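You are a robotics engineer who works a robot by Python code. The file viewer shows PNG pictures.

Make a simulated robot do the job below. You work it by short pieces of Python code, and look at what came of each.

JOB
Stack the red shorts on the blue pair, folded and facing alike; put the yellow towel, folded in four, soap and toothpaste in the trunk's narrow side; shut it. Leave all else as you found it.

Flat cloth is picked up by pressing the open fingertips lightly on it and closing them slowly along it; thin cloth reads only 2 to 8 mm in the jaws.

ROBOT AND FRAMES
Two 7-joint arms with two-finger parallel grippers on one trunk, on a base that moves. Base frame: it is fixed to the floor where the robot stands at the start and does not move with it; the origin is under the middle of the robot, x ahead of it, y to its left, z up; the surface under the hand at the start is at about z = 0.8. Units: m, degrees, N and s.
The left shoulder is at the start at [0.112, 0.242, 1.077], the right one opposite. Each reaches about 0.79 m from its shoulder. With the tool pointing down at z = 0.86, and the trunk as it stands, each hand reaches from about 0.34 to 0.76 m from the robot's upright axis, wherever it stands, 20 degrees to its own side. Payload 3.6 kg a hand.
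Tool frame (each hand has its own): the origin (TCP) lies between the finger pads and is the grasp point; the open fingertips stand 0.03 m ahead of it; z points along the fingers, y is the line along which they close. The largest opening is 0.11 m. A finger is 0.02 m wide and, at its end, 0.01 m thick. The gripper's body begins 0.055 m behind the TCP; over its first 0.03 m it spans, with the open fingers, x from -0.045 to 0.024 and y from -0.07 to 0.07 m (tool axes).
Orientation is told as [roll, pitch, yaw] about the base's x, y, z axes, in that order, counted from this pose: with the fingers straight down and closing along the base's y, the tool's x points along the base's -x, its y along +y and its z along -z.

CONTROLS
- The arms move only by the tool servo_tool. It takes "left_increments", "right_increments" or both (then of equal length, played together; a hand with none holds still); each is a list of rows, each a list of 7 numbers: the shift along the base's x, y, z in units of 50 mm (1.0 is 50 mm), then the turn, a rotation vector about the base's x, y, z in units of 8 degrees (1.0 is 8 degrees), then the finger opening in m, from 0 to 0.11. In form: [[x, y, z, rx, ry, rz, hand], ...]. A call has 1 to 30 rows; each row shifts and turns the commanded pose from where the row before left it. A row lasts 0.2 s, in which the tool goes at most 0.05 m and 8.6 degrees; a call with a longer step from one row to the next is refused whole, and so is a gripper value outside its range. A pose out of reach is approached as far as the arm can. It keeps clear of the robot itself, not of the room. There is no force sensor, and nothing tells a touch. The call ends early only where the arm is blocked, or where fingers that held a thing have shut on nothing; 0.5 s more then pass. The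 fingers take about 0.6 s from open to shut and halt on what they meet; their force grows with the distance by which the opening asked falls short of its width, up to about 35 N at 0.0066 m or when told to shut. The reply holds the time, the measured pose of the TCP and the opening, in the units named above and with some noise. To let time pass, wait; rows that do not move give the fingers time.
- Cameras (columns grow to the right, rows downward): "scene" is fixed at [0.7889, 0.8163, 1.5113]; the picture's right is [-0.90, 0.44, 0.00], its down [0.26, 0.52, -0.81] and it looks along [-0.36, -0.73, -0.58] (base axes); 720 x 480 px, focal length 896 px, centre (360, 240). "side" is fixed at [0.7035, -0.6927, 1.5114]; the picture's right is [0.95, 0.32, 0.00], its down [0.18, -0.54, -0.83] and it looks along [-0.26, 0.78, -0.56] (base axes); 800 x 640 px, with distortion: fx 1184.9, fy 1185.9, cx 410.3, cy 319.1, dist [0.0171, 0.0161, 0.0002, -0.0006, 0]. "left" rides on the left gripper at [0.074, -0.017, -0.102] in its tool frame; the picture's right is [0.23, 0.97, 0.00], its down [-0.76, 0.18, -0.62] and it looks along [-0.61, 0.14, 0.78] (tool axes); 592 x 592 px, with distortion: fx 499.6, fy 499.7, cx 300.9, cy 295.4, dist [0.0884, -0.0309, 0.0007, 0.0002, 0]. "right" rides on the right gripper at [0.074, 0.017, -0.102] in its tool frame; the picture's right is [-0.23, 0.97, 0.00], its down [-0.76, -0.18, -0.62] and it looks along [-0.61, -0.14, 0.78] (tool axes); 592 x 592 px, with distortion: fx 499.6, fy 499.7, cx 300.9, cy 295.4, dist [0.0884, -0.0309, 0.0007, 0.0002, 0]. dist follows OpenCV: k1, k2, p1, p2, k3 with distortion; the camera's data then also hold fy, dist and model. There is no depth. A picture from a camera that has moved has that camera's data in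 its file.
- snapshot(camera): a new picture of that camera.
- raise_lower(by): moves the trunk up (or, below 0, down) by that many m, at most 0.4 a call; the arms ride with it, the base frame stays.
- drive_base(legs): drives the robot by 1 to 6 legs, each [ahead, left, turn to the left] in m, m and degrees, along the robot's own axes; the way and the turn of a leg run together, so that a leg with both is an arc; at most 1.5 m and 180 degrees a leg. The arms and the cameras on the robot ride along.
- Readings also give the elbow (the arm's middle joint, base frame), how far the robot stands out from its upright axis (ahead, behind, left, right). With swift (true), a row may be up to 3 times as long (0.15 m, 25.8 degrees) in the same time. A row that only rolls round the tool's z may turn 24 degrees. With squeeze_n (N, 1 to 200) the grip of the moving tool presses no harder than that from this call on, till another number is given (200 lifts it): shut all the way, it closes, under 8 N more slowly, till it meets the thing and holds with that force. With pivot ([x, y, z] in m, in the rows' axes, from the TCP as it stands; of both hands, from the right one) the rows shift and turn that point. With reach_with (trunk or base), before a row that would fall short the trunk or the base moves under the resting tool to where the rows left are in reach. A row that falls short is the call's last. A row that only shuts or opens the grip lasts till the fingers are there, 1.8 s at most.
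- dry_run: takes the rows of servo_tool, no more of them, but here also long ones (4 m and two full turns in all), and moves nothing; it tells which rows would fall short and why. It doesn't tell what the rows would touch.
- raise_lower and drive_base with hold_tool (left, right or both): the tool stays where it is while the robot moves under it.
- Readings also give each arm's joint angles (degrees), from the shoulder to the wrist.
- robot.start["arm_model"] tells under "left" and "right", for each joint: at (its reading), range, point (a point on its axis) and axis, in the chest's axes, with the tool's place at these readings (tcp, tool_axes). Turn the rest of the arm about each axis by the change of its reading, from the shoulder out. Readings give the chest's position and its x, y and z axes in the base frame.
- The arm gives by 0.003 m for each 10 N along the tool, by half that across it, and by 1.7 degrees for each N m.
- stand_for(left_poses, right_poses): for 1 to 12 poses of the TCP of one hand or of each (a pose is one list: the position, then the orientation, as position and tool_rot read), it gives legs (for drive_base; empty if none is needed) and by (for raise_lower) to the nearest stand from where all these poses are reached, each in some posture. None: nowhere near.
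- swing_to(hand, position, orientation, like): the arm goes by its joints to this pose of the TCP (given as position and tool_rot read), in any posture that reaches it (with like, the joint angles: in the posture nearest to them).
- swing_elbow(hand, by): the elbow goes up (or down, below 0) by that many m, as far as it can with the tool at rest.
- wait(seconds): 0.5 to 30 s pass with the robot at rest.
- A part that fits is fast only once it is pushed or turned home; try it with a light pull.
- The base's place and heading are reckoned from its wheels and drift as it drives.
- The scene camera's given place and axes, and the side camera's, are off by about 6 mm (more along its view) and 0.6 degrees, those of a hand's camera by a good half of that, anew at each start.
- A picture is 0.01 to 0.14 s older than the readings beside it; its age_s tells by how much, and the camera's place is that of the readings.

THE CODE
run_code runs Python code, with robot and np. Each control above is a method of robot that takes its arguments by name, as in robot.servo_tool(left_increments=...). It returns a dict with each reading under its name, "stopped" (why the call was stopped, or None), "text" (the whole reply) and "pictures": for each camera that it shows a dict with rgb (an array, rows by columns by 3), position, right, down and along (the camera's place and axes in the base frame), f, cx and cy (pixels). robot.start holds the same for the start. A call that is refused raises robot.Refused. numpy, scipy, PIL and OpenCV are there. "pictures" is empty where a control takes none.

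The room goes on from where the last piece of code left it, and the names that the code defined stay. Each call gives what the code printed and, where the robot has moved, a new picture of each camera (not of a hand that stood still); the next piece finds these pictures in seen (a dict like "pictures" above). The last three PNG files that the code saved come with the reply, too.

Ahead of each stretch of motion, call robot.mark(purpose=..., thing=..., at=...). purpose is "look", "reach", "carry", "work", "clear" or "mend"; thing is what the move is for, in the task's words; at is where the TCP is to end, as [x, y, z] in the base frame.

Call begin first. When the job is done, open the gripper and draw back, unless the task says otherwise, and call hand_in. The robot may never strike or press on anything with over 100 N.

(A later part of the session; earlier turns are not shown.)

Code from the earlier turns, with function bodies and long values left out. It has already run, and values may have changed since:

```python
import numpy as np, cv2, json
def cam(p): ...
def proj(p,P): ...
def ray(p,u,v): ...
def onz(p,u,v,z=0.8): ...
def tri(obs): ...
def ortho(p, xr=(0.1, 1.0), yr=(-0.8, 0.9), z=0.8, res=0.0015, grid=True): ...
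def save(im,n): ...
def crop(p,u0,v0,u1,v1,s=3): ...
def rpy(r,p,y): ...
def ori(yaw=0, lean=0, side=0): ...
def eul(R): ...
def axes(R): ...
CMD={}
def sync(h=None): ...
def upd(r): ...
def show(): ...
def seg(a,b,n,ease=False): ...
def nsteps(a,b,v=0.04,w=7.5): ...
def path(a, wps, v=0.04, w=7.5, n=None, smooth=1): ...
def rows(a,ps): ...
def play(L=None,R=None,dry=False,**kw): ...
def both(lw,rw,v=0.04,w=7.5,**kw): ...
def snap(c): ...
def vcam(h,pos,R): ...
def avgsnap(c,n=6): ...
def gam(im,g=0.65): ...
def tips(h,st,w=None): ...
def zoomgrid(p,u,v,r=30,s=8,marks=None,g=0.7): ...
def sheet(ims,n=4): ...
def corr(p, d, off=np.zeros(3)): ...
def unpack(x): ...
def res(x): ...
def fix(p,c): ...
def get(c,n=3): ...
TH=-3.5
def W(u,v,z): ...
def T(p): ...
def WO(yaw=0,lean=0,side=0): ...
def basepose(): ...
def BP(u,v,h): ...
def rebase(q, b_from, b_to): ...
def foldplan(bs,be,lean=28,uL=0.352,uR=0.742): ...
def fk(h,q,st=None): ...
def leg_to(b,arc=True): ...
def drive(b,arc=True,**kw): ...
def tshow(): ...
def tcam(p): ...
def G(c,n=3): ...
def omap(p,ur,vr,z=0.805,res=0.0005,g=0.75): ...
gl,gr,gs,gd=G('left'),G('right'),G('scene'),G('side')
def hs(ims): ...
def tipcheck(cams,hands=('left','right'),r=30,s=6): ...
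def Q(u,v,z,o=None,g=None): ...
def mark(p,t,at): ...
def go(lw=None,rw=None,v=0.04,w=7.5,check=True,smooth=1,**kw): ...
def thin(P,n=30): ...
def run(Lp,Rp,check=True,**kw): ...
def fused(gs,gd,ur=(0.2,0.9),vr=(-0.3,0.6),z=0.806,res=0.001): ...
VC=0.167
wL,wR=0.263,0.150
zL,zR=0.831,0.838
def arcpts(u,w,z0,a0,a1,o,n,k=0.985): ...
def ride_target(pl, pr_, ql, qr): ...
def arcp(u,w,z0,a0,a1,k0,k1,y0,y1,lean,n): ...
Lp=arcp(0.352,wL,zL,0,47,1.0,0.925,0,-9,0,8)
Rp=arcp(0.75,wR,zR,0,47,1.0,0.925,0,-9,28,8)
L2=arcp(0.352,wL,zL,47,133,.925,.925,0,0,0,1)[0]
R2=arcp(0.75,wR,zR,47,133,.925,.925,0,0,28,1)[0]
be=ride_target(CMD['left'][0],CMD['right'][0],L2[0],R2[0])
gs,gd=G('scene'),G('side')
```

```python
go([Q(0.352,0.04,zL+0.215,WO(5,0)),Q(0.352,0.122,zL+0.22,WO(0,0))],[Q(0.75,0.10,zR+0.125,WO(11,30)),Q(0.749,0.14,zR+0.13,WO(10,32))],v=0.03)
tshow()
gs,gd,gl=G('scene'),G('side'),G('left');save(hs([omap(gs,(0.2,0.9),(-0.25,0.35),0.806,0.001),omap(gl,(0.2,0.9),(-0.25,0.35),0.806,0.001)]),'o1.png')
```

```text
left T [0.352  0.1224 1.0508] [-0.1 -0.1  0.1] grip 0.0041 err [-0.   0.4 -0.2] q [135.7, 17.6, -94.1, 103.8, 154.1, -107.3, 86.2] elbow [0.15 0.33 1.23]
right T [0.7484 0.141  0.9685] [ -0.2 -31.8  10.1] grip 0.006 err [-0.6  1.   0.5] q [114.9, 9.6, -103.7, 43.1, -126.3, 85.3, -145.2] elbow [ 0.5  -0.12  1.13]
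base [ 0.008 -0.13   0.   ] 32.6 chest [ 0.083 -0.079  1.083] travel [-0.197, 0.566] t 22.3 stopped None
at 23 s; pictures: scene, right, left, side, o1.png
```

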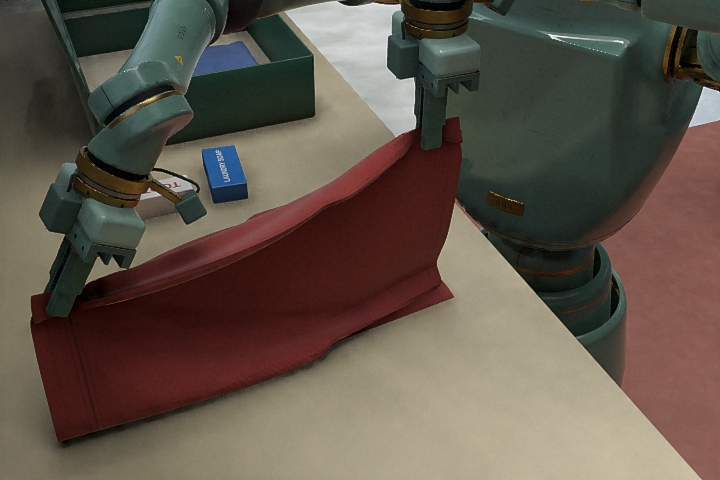

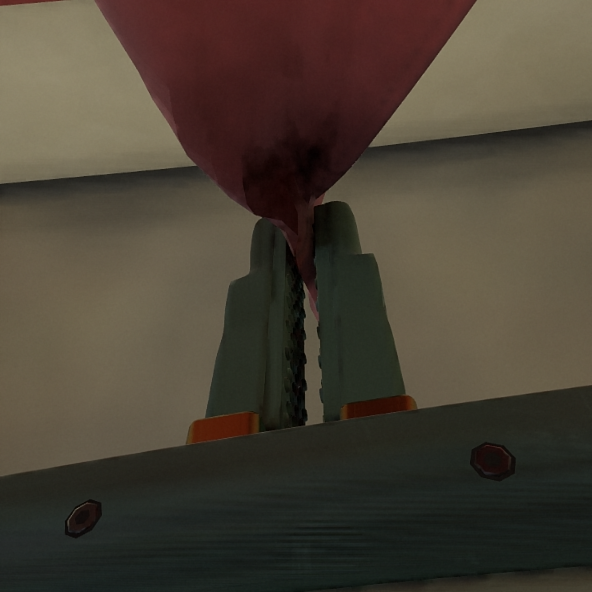

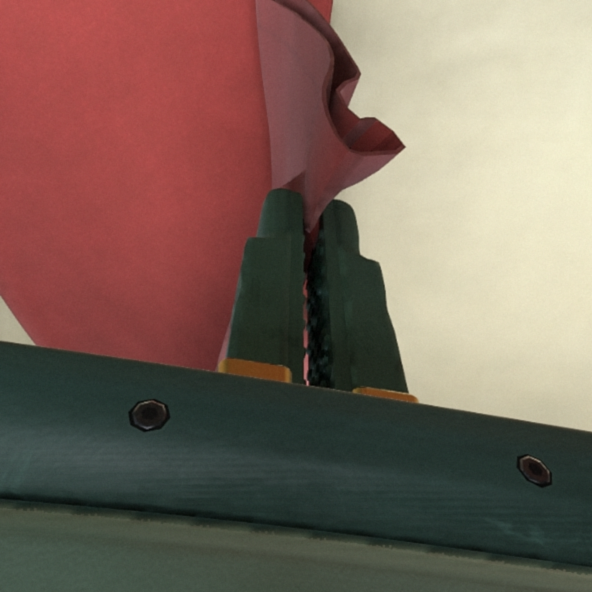

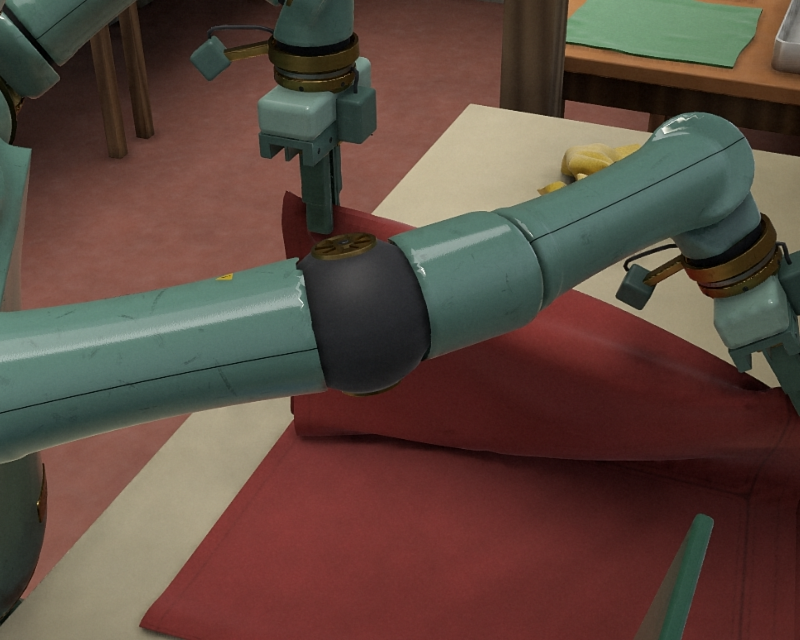

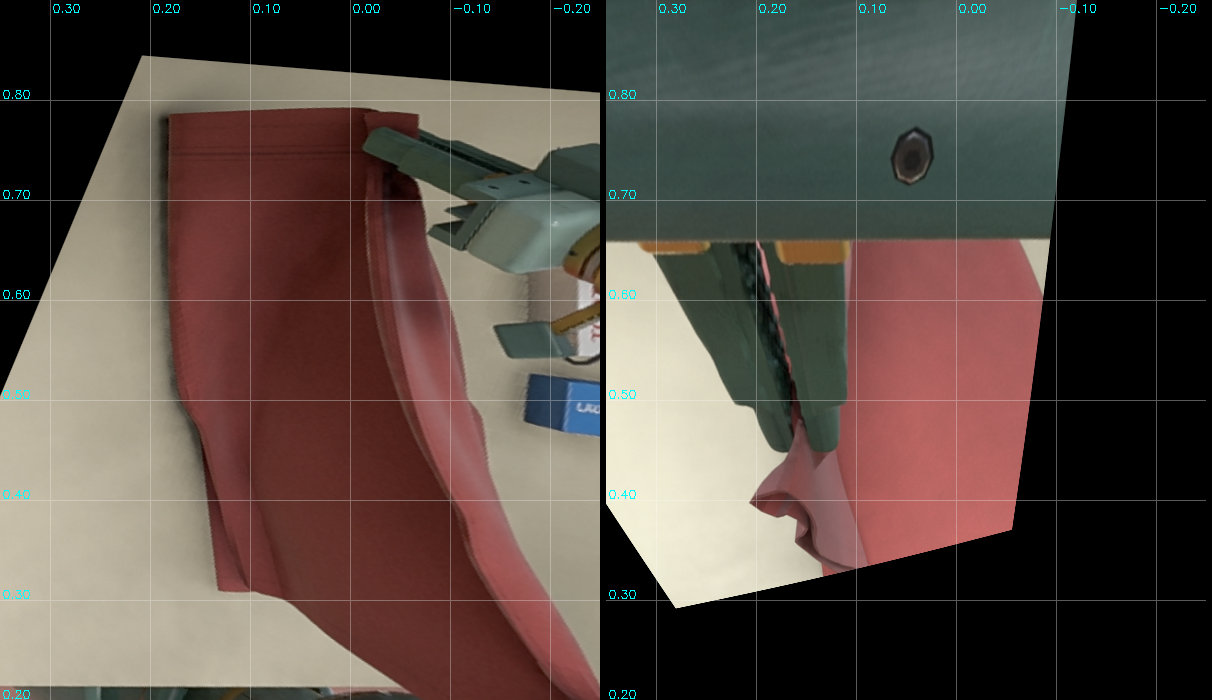

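```python
mark('work','red shorts, lay left half onto right',W(0.352,-0.095,zL+0.008))
go([Q(0.354,0.143,zL+0.25,WO(0,0)),Q(0.353,0.143,zL+0.235),Q(0.352,0.115,zL+0.195),Q(0.352,0.05,zL+0.135)],[Q(0.749,0.145,zR+0.143,WO(9,33)),Q(0.749,0.14,zR+0.135),Q(0.75,0.125,zR+0.11,WO(6,31)),Q(0.75,0.09,zR+0.08,WO(3,29))],v=0.02,smooth=0)
tshow()
gs,gd,gl=G('scene'),G('side'),G('left');save(hs([omap(gs,(0.2,0.9),(-0.25,0.35),0.808,0.001),omap(gl,(0.2,0.9),(-0.25,0.35),0.808,0.001)]),'o1.png')
```

```text
left T [0.3525 0.05   0.9653] [0.1 0.  0.1] grip 0.0041 err [ 0.5  0.  -0.7] q [127.5, 6.6, -96.4, 107.9, 139.5, -96.0, 94.6] elbow [0.21 0.3  1.2 ]
right T [0.7492 0.0908 0.9186] [ -0.3 -29.    3. ] grip 0.006 err [-0.8  0.8  0.6] q [112.9, 18.5, -106.2, 55.7, -128.5, 86.0, -134.0] elbow [ 0.52 -0.17  1.11]
base [ 0.008 -0.13   0.   ] 32.6 chest [ 0.083 -0.079  1.083] travel [-0.197, 0.566] t 25.2 stopped None
at 26 s; pictures: scene, right, left, side, o1.png
```

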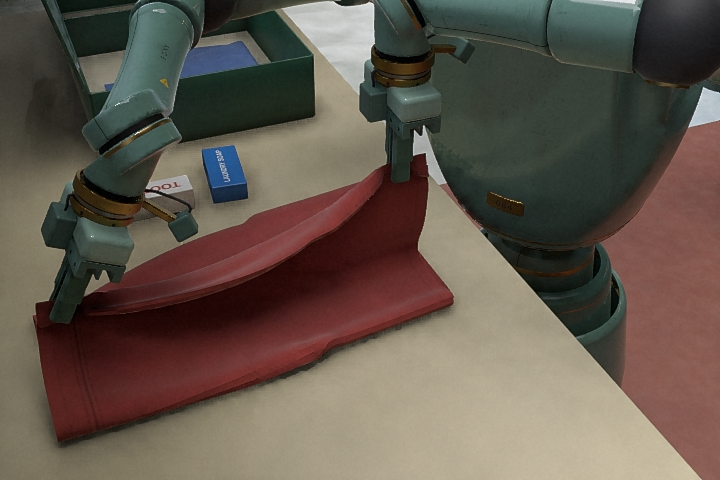

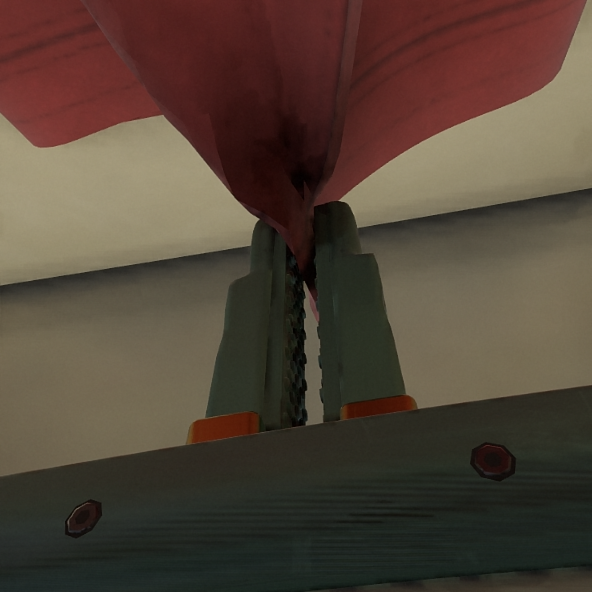

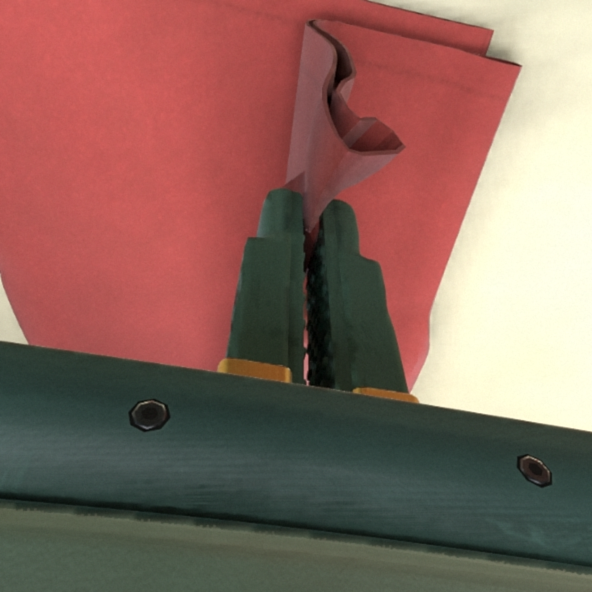

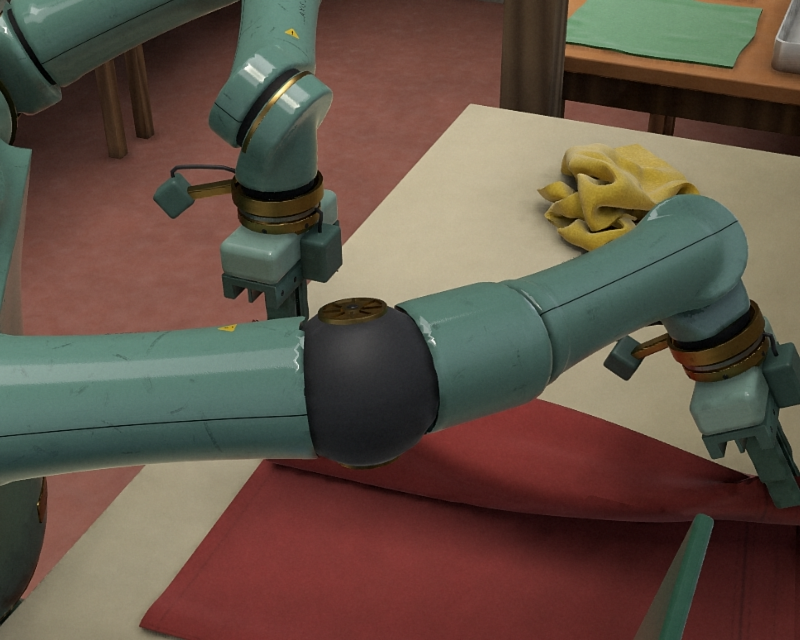

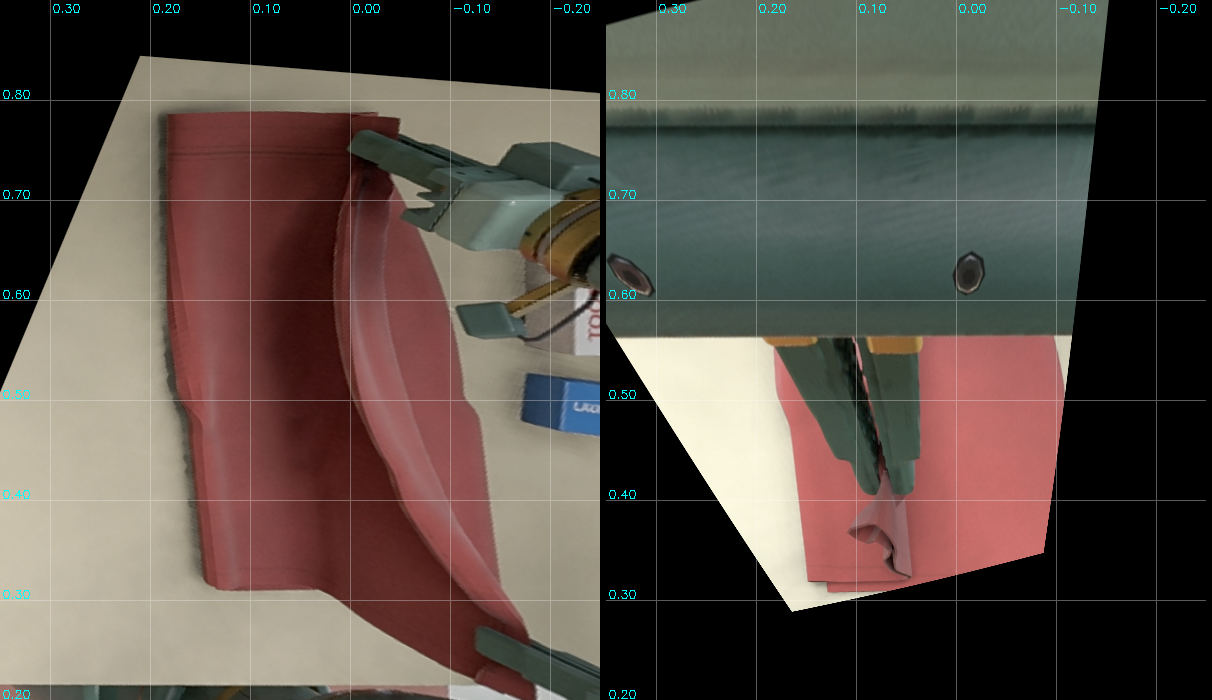

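```python
go([Q(0.351,-0.02,zL+0.08),Q(0.35,-0.07,zL+0.04),Q(0.35,-0.097,zL+0.012)],[Q(0.75,0.055,zR+0.055,WO(2,28)),Q(0.75,0.03,zR+0.03,WO(0,28)),Q(0.75,0.018,zR+0.012)],v=0.025,smooth=0)
tshow()
gs,gd,gl=G('scene'),G('side'),G('left');save(hs([omap(gs,(0.2,0.9),(-0.25,0.35),0.808,0.001),omap(gd,(0.2,0.9),(-0.25,0.35),0.808,0.001)]),'o1.png')
```

```text
left T [ 0.3505 -0.0965  0.843 ] [0.  0.  0.1] grip 0.0043 err [0.5 0.5 0. ] q [115.0, -21.0, -104.5, 94.7, 123.0, -84.7, 105.0] elbow [0.28 0.17 1.12]
right T [0.7485 0.0191 0.8513] [ -0.1 -27.9   0.3] grip 0.0062 err [-1.5  1.1  1.3] q [108.4, 31.3, -108.2, 70.9, -133.0, 80.9, -123.6] elbow [ 0.54 -0.24  1.09]
base [ 0.008 -0.13   0.   ] 32.6 chest [ 0.082 -0.079  1.084] travel [-0.197, 0.566] t 27.6 stopped None
at 28 s; pictures: scene, right, left, side, o1.png
```

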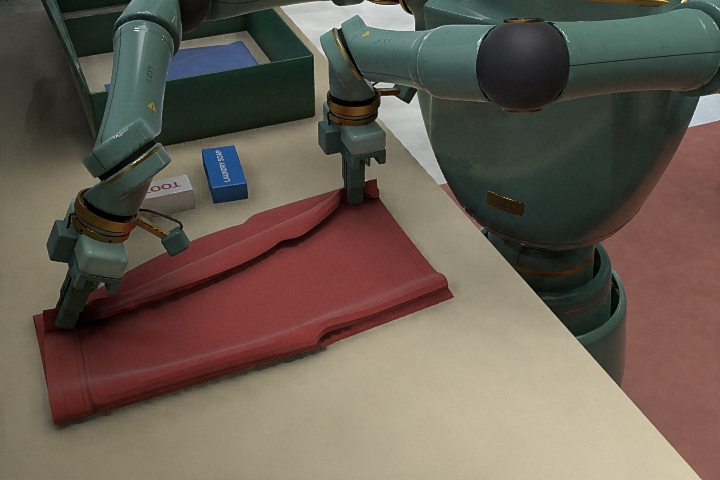

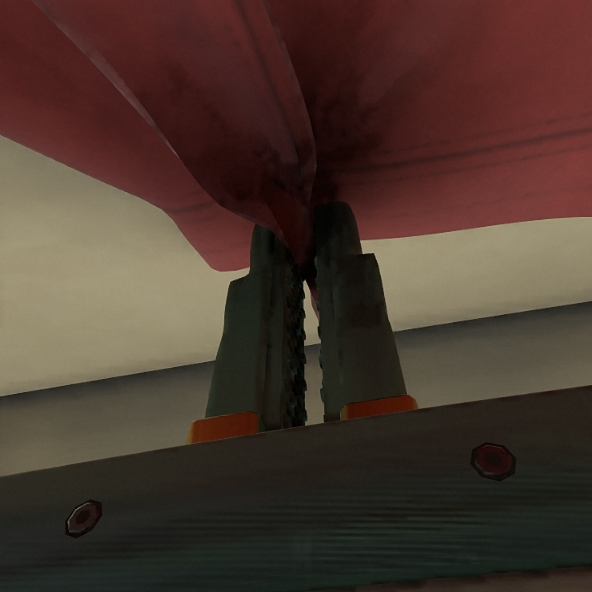

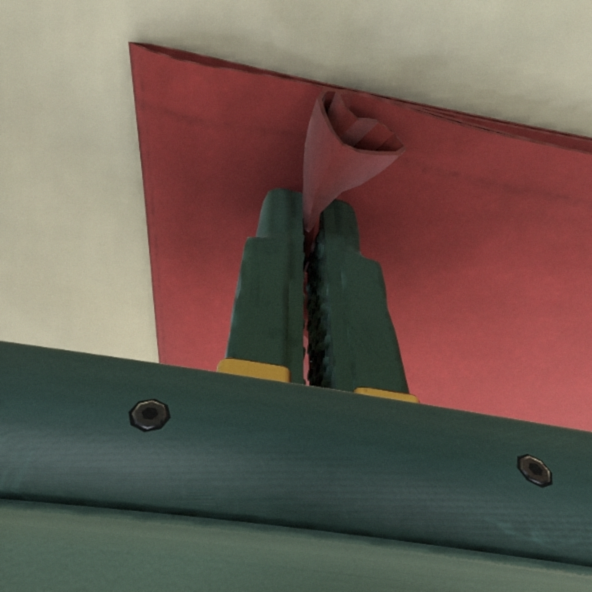

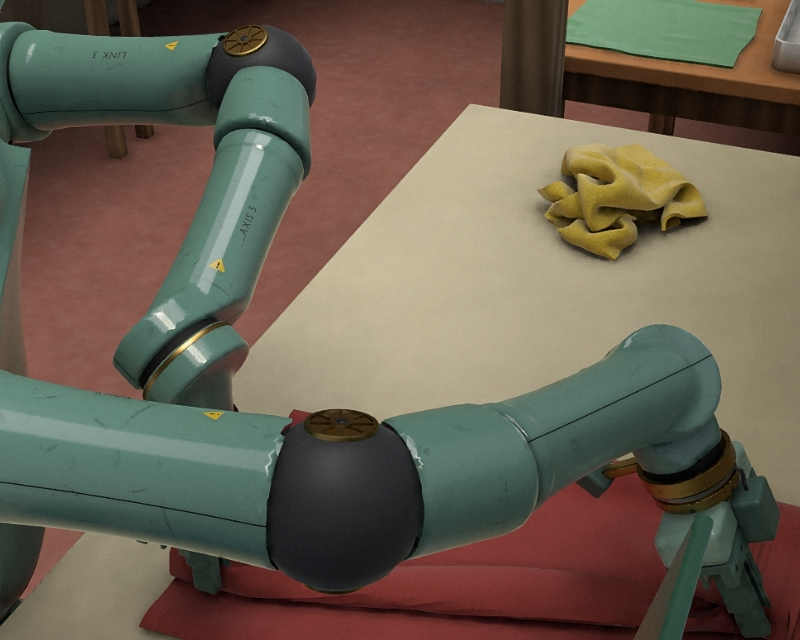

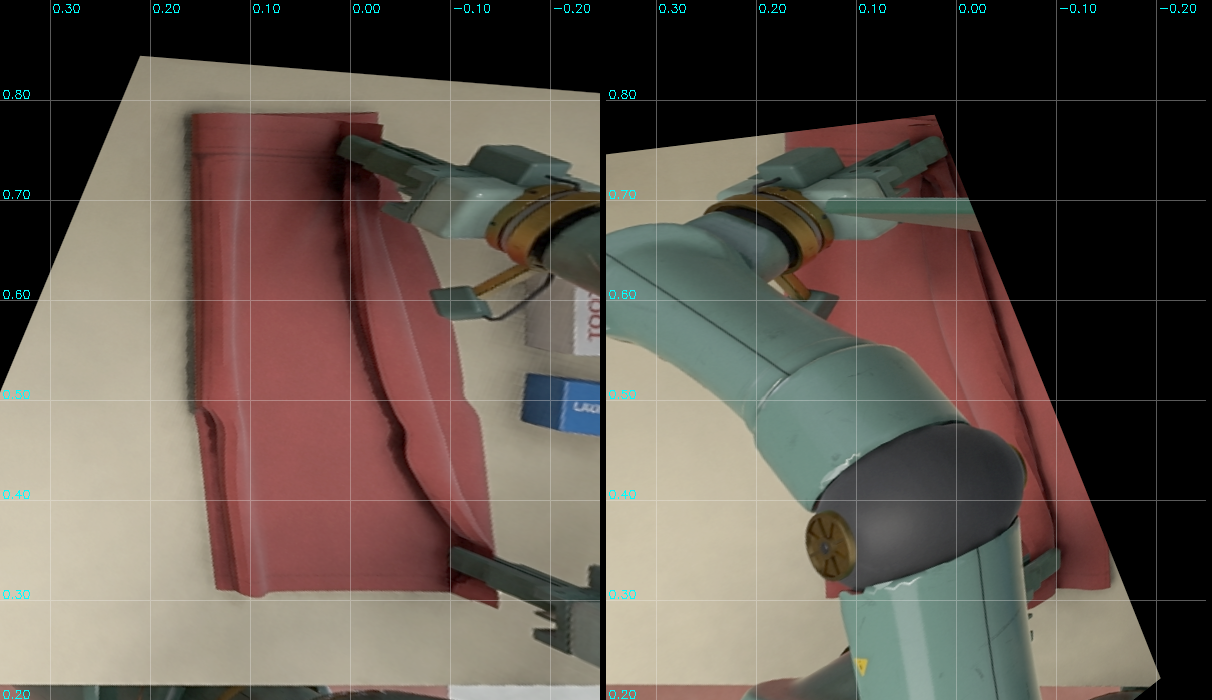

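```python
mark('clear','red shorts, roll the edge out',W(0.35,-0.15,zL+0.03))
lw=[Q(0.35,-0.112,zL+0.013,None,0.035),Q(0.35,-0.165,zL+0.013,WO(0,0,-8),0.035),Q(0.352,-0.17,zL+0.04,WO(0,0,-10),0.035)]
rw=[Q(0.75,0.003,zR+0.013,None,0.035),Q(0.75,-0.05,zR+0.013,None,0.035),Q(0.745,-0.055,zR+0.04,None,0.035)]
Lp=[];Rp=[];a=CMD['left'];b=CMD['right']
for q,r_,n in zip(lw,rw,(3,4,2)):
    q=[q[0],q[1] or a[1],q[2]];r_=[r_[0],r_[1] or b[1],r_[2]]
    Lp+=seg(a,q,n);Rp+=seg(b,r_,n);a,b=q,r_
print(play(Lp,Rp,dry=True)['text'])
```

```text
left hand would fall short: row 6, 7 (row 6: joint 2 at its end (1 is at the shoulder); short by 0.008 m and 1.0 degrees; the last pose is in reach with the trunk moved by 0.1 m; with reach_with the robot looks for a place from which the rows are in reach)
at 28 s; pictures: scene, side
```

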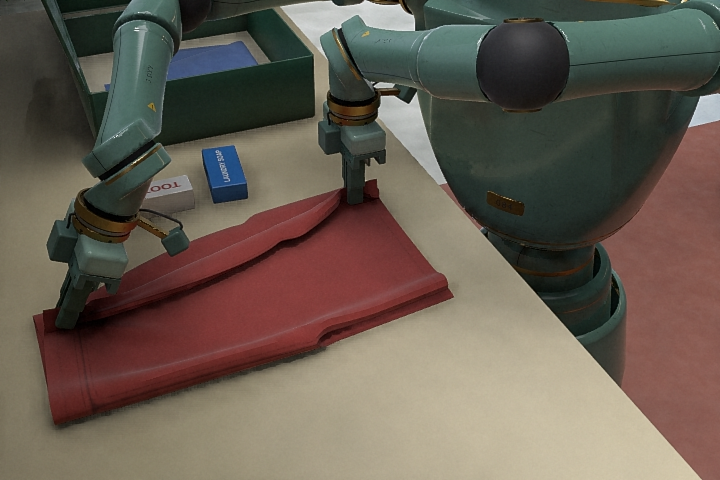

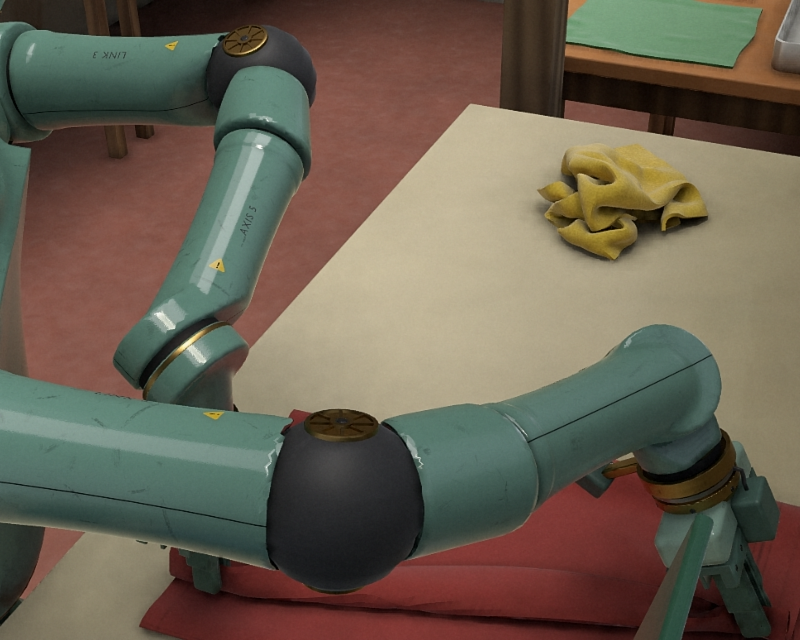

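```python
Lp=seg(CMD['left'],[W(0.35,-0.114,zL+0.015),WO(0,0,-5),0.04],4);Rp=seg(CMD['right'],[W(0.75,0.0,zR+0.013),WO(0,28),0.04],4)
run(Lp,Rp);tshow()
```

```text
left T [ 0.3501 -0.1133  0.8458] [-5.1  0.   0. ] grip 0.0403 err [ 0.1  0.7 -0.2] q [112.9, -20.4, -102.8, 95.0, 120.7, -81.6, 104.0] elbow [0.28 0.17 1.11]
right T [7.498e-01 8.000e-04 8.512e-01] [ -0.1 -27.8   0. ] grip 0.0403 err [-0.2  0.8  0.2] q [109.0, 34.5, -108.7, 74.2, -133.5, 80.8, -123.1] elbow [ 0.54 -0.25  1.09]
base [ 0.008 -0.13   0.   ] 32.6 chest [ 0.082 -0.079  1.084] travel [-0.197, 0.566] t 29.1 stopped None
at 29 s; pictures: scene, right, left, side
```

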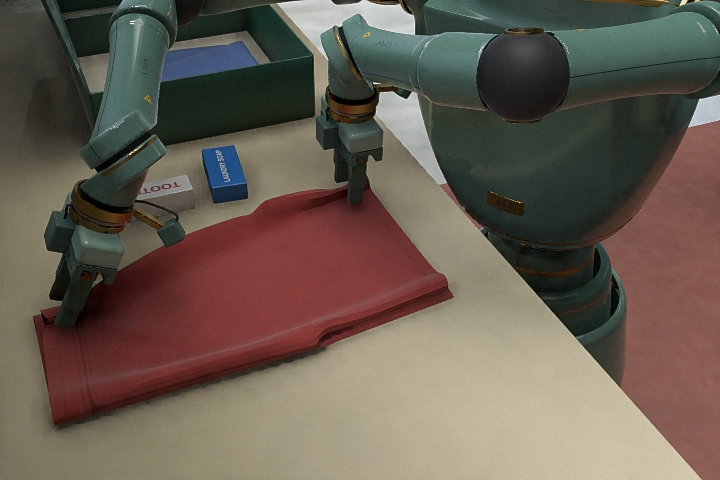

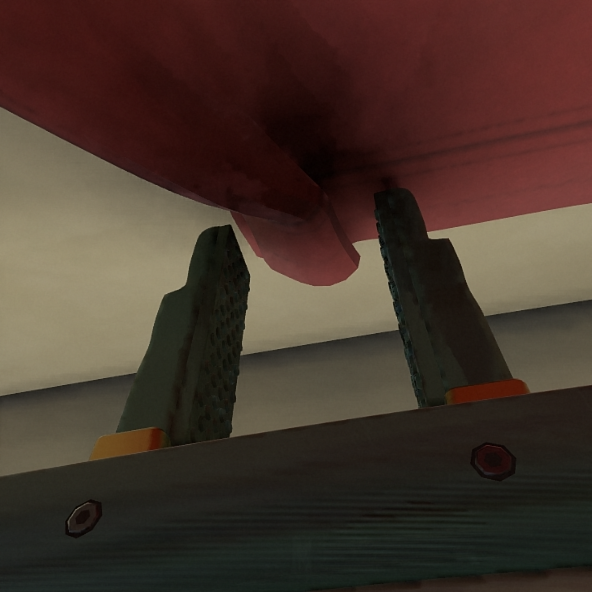

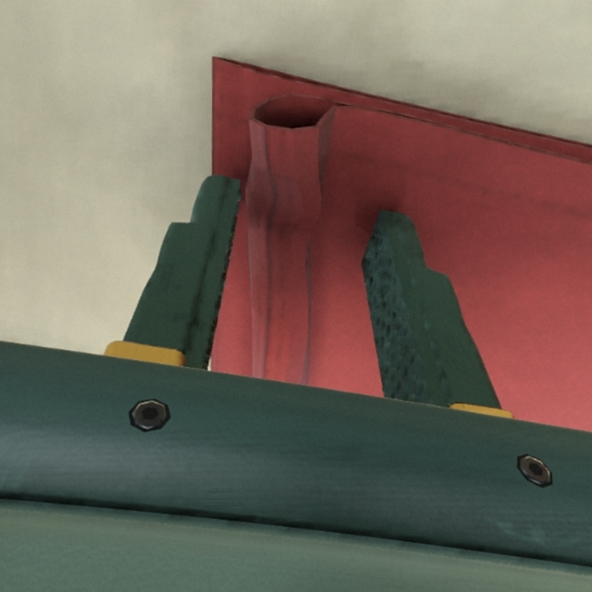

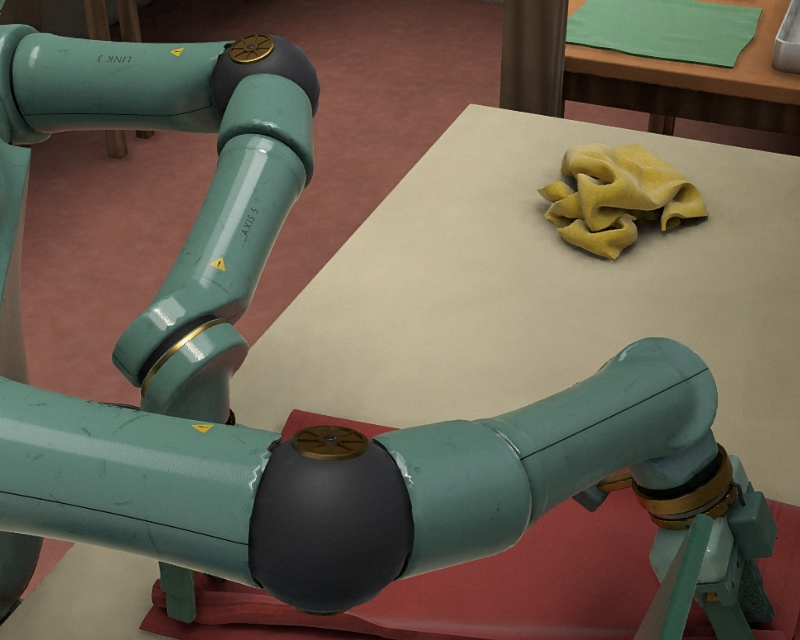

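```python
def chain(a,qs,ns):
    out=[]
    for q,n in zip(qs,ns):
        q=[a[0] if q[0] is None else np.array(q[0]),a[1] if q[1] is None else q[1],a[2] if q[2] is None else q[2]]
        out+=seg(a,q,n);a=q
    return out
Lb=chain(CMD['left'],[Q(0.35,-0.152,zL+0.019,WO(0,0,-16),0.04),Q(0.355,-0.15,zL+0.05)],(3,2))
Rb=chain(CMD['right'],[Q(0.75,-0.045,zR+0.013,None,0.04),Q(0.745,-0.05,zR+0.045)],(3,2))
print(play(Lb,Rb,dry=True)['text'])
for ln in(0,-10,-18):
    hl=[Q(0.43,0.0,0.93,WO(40,ln/2),0.05),Q(0.516,0.135,0.90,WO(90,ln),0.06),Q(0.516,0.135,0.835)]
    hr=[Q(0.65,-0.08,0.93,WO(-40,10),0.05),Q(0.516,-0.11,0.90,WO(-90,ln),0.06),Q(0.516,-0.11,0.835)]
    print(ln,play(Lb+chain(Lb[-1],hl,(4,4,2)),Rb+chain(Rb[-1],hr,(4,4,2)),dry=True)['text'])
c,r=ray(gd,703,520);print('lid corner',[(c+r*(v-c[1])/r[1]).round(3) for v in(-0.365,-0.375,-0.385)])
```

```text
every row is in reach
0 every row is in reach
-10 every row is in reach
-18 every row is in reach
lid corner [array([ 0.727, -0.365,  1.253]), array([ 0.727, -0.375,  1.262]), array([ 0.728, -0.385,  1.272])]
at 29 s; pictures: scene, side
```

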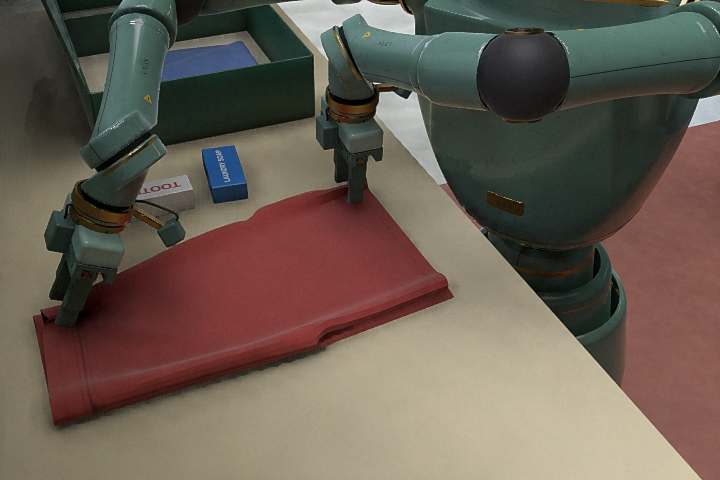

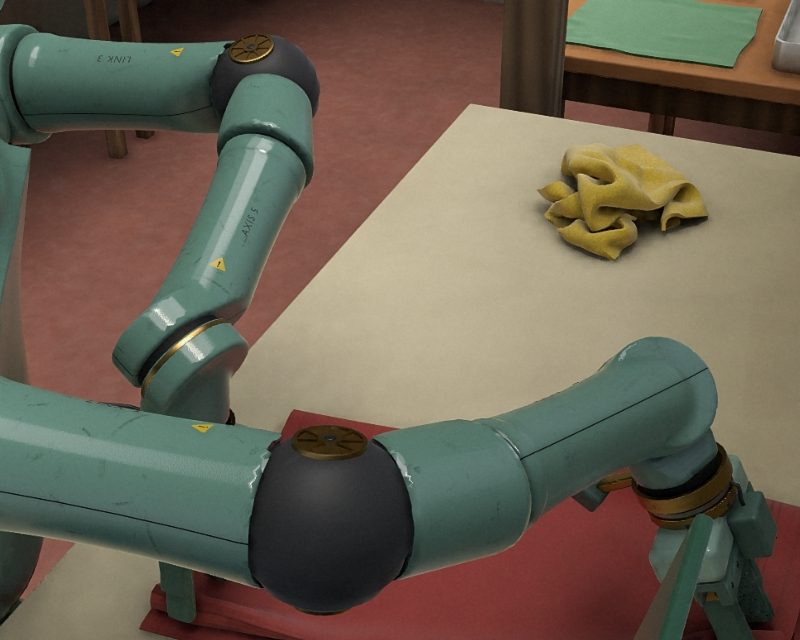

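```python
run(Lb,Rb,False)
mark('reach','red shorts, middle line',W(0.516,-0.11,0.835))
go([Q(0.40,-0.05,0.92,WO(25,-3,-5),0.05),Q(0.516,0.125,0.915,WO(90,-6),0.065)],[Q(0.67,-0.07,0.93,WO(-25,15),0.05),Q(0.516,-0.105,0.915,WO(-90,-6),0.065)],v=0.045,w=8.2)
tshow()
gs,gd,gl,gr=G('scene'),G('side'),G('left'),G('right');save(hs([omap(gs,(0.25,0.85),(-0.25,0.25),0.81,0.0008),omap(gd,(0.25,0.85),(-0.25,0.25),0.81,0.0008)]),'o1.png')
save(hs([omap(gl,(0.35,0.7),(0.0,0.3),0.812),omap(gr,(0.35,0.7),(-0.28,0.02),0.81)]),'o2.png')
```

```text
left T [0.516  0.1258 0.9151] [-0.1  6.  90.1] grip 0.0633 err [-0.   0.8  0.1] q [121.1, -5.4, -113.3, 60.4, 148.6, -89.2, 141.7] elbow [0.25 0.25 1.15]
right T [ 0.5153 -0.1042  0.9157] [ -0.4   6.1 -90.1] grip 0.0658 err [-0.7  0.8  0.7] q [106.8, 64.9, -86.7, 126.4, -119.9, 105.9, -29.1] elbow [ 0.51 -0.41  1.08]
base [ 0.008 -0.13   0.   ] 32.6 chest [ 0.083 -0.079  1.083] travel [-0.197, 0.566] t 34.0 stopped None
at 34 s; pictures: scene, right, left, side, o1.png, o2.png
```

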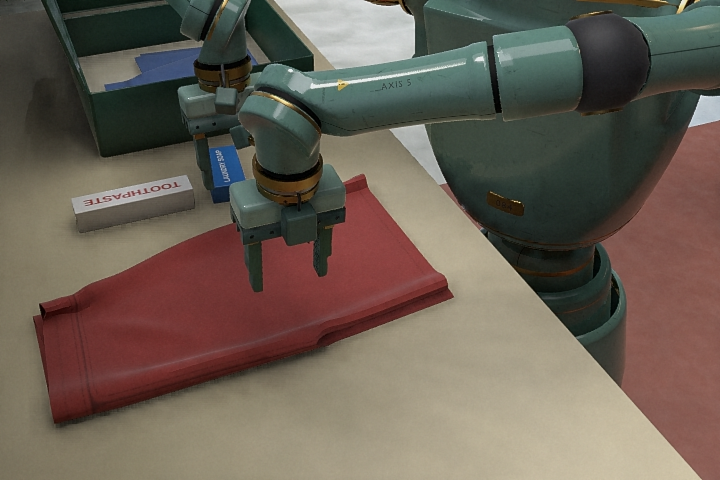

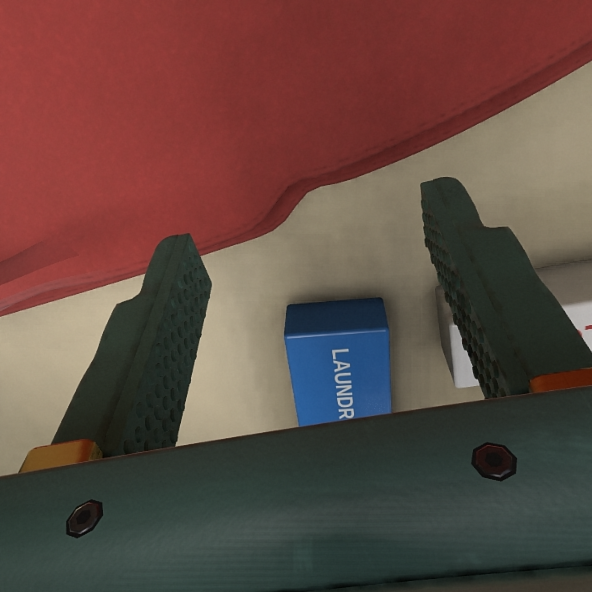

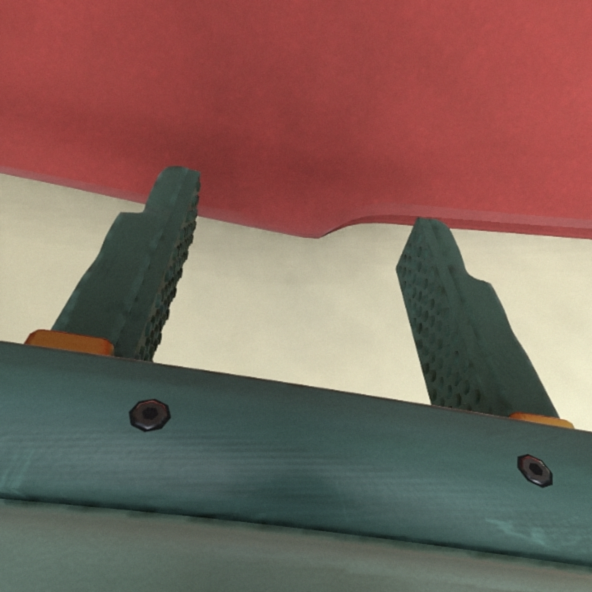

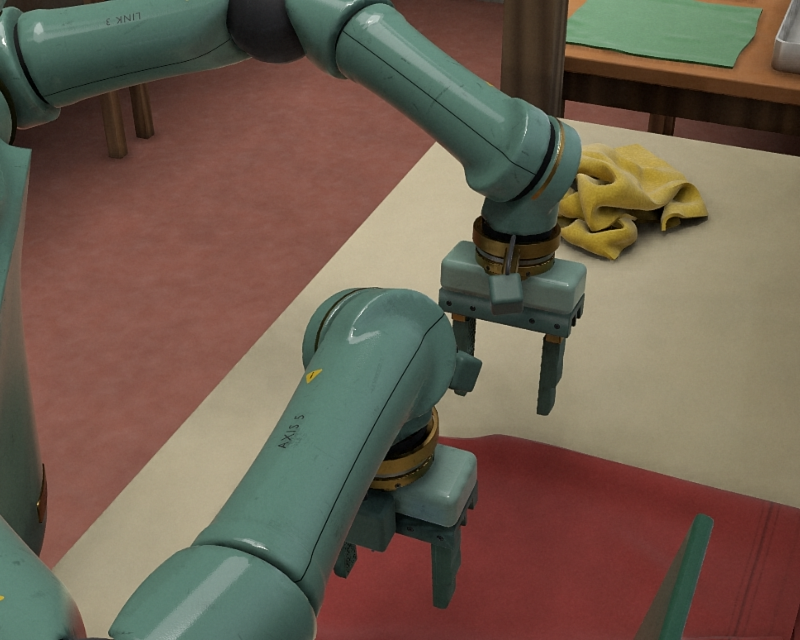

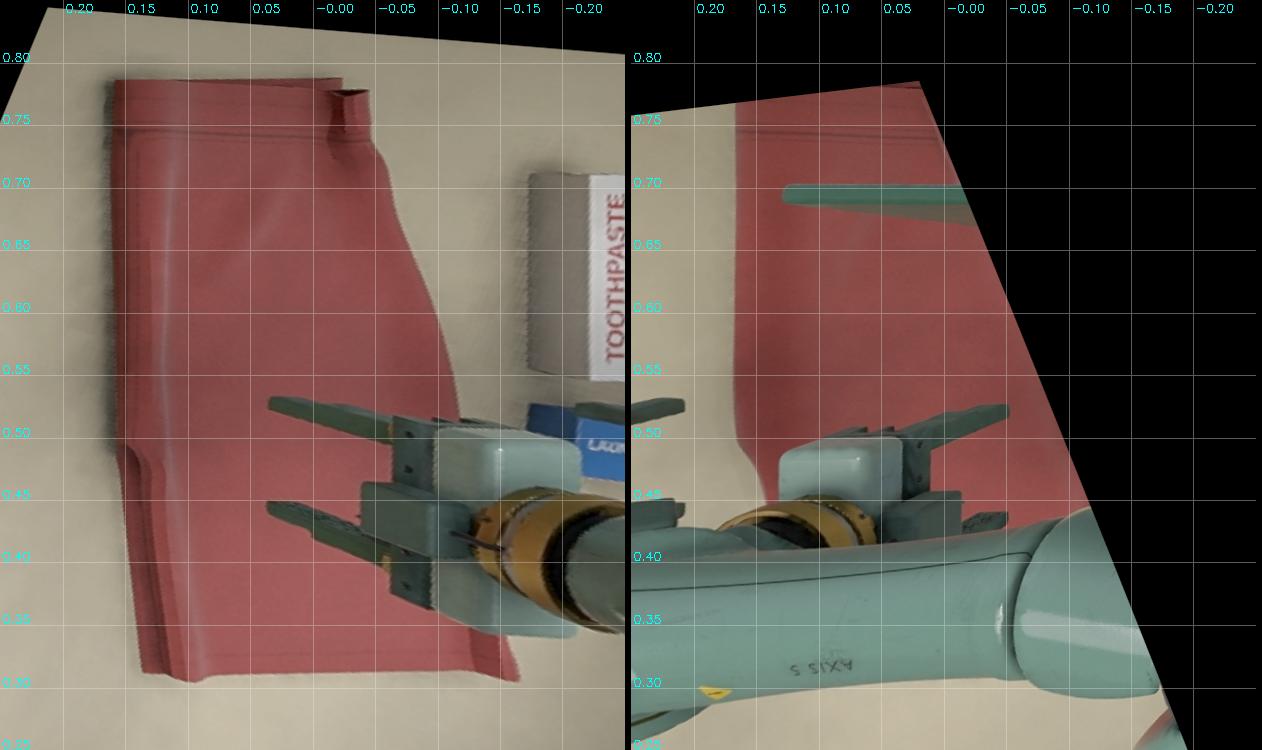

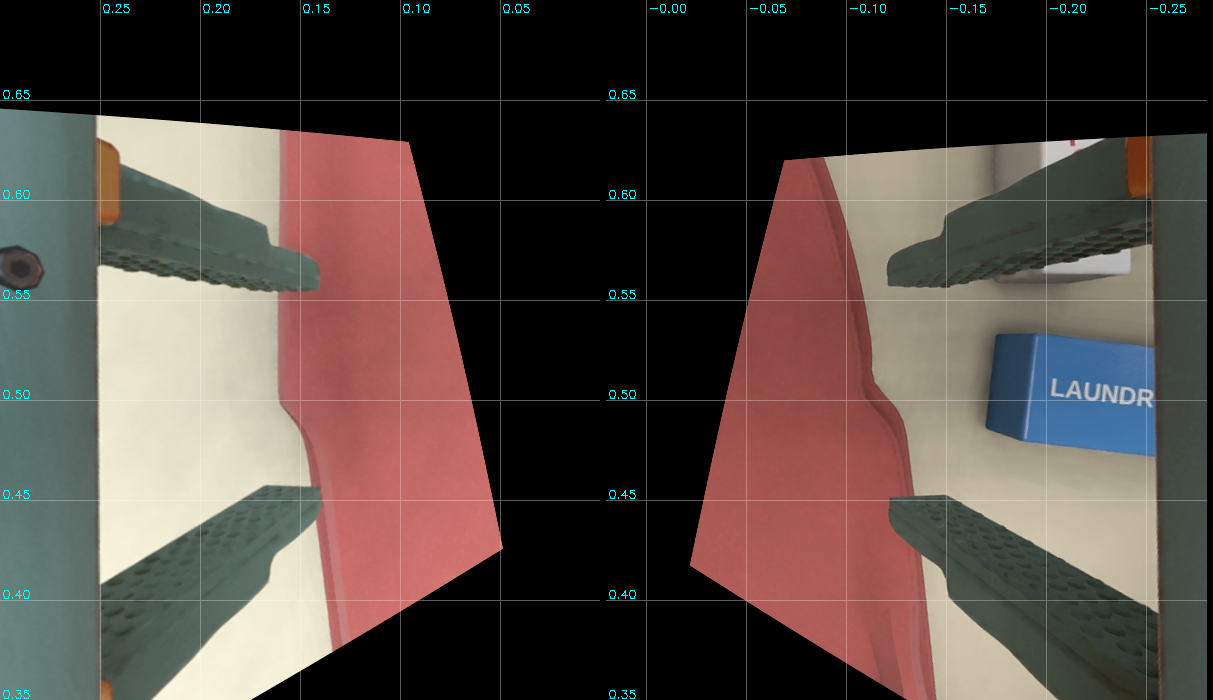

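```python
oL,oR=WO(90,-6),WO(-90,-6)
Lp=chain(CMD['left'],[Q(0.52,0.13,0.85,oL,0.065),Q(0.52,0.13,0.831)],(2,3));Rp=chain(CMD['right'],[Q(0.52,-0.096,0.85,oR,0.065),Q(0.52,-0.096,0.832)],(2,3))
run(Lp,Rp);tshow()
```

```text
left T [0.5201 0.1303 0.8336] [-0.2  6.  90.1] grip 0.0632 err [0.1 0.3 2.6] q [111.4, -6.7, -115.6, 56.9, 140.1, -82.2, 137.8] elbow [0.26 0.25 1.1 ]
right T [ 0.5191 -0.0955  0.8381] [ -0.4   6.1 -90. ] grip 0.0645 err [-0.9  0.5  6.1] q [96.1, 62.7, -90.2, 123.7, -126.4, 95.3, -24.7] elbow [ 0.51 -0.4   1.05]
base [ 0.008 -0.13   0.   ] 32.6 chest [ 0.081 -0.079  1.083] travel [-0.197, 0.566] t 35.5 stopped None
at 36 s; pictures: scene, right, left, side
```

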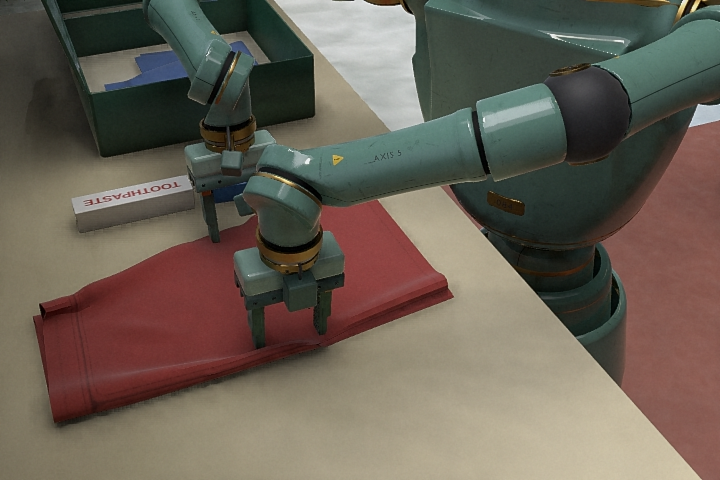

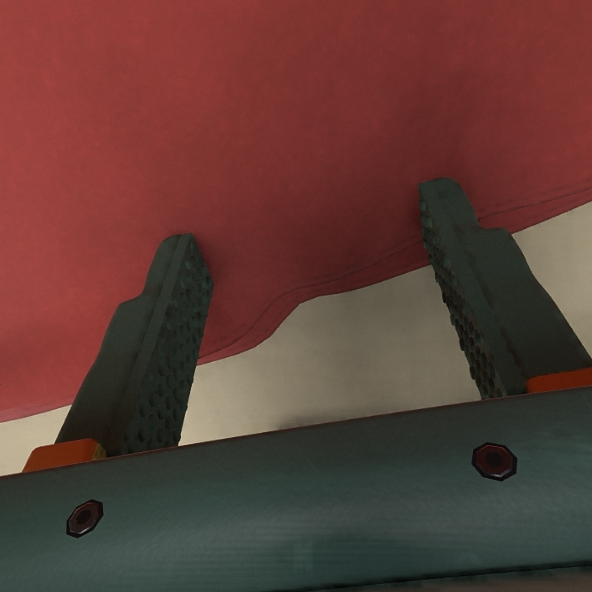

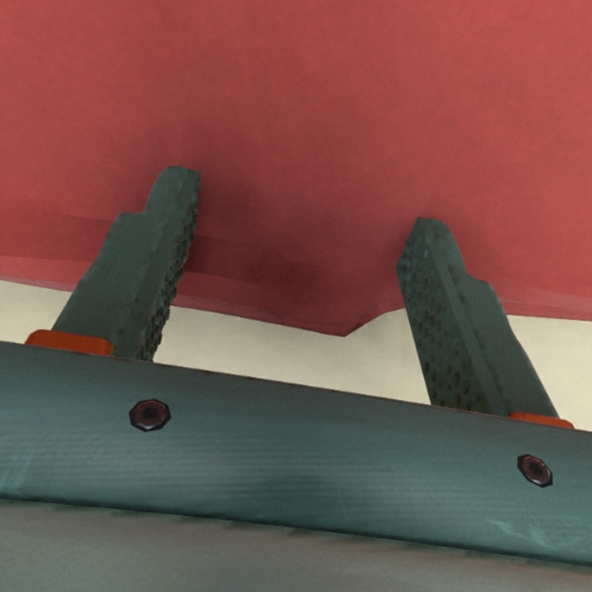

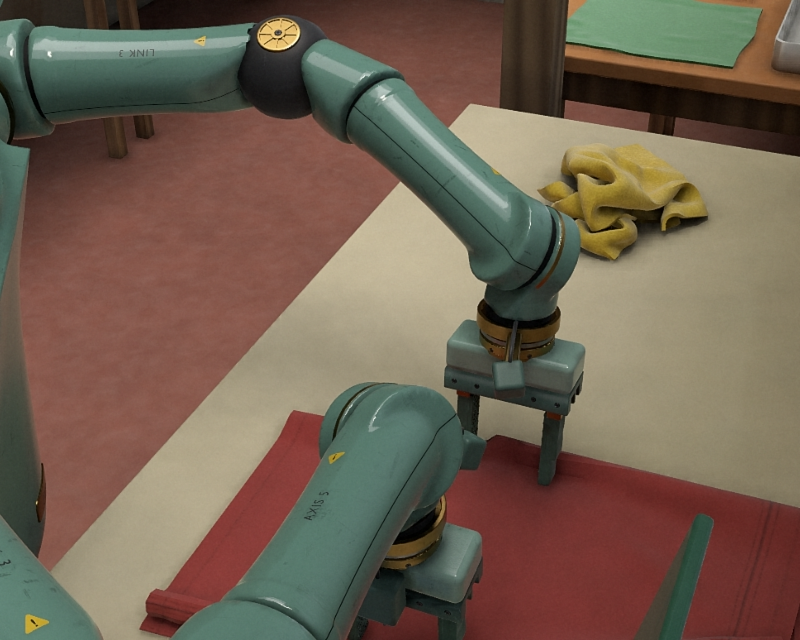

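```python
Lp=chain(CMD['left'],[Q(0.52,0.13,0.831,None,0.035)],(5,));Rp=chain(CMD['right'],[Q(0.52,-0.096,0.834,None,0.059),Q(0.52,-0.096,0.834,None,0.035)],(1,4))
run(Lp,Rp,False);tshow()
```

```text
left T [0.5194 0.1295 0.8337] [-0.1  6.  90.2] grip 0.0336 err [-0.6 -0.5  2.7] q [111.6, -6.7, -115.7, 57.2, 140.0, -82.1, 138.2] elbow [0.26 0.25 1.1 ]
right T [ 0.5182 -0.0948  0.8389] [ -0.1   6.  -89.9] grip 0.0336 err [-1.8  1.2  4.9] q [96.3, 62.6, -90.2, 124.0, -126.8, 95.5, -24.5] elbow [ 0.51 -0.4   1.05]
base [ 0.008 -0.13   0.   ] 32.6 chest [ 0.081 -0.079  1.083] travel [-0.197, 0.566] t 36.8 stopped None
at 37 s; pictures: scene, right, left, side
```

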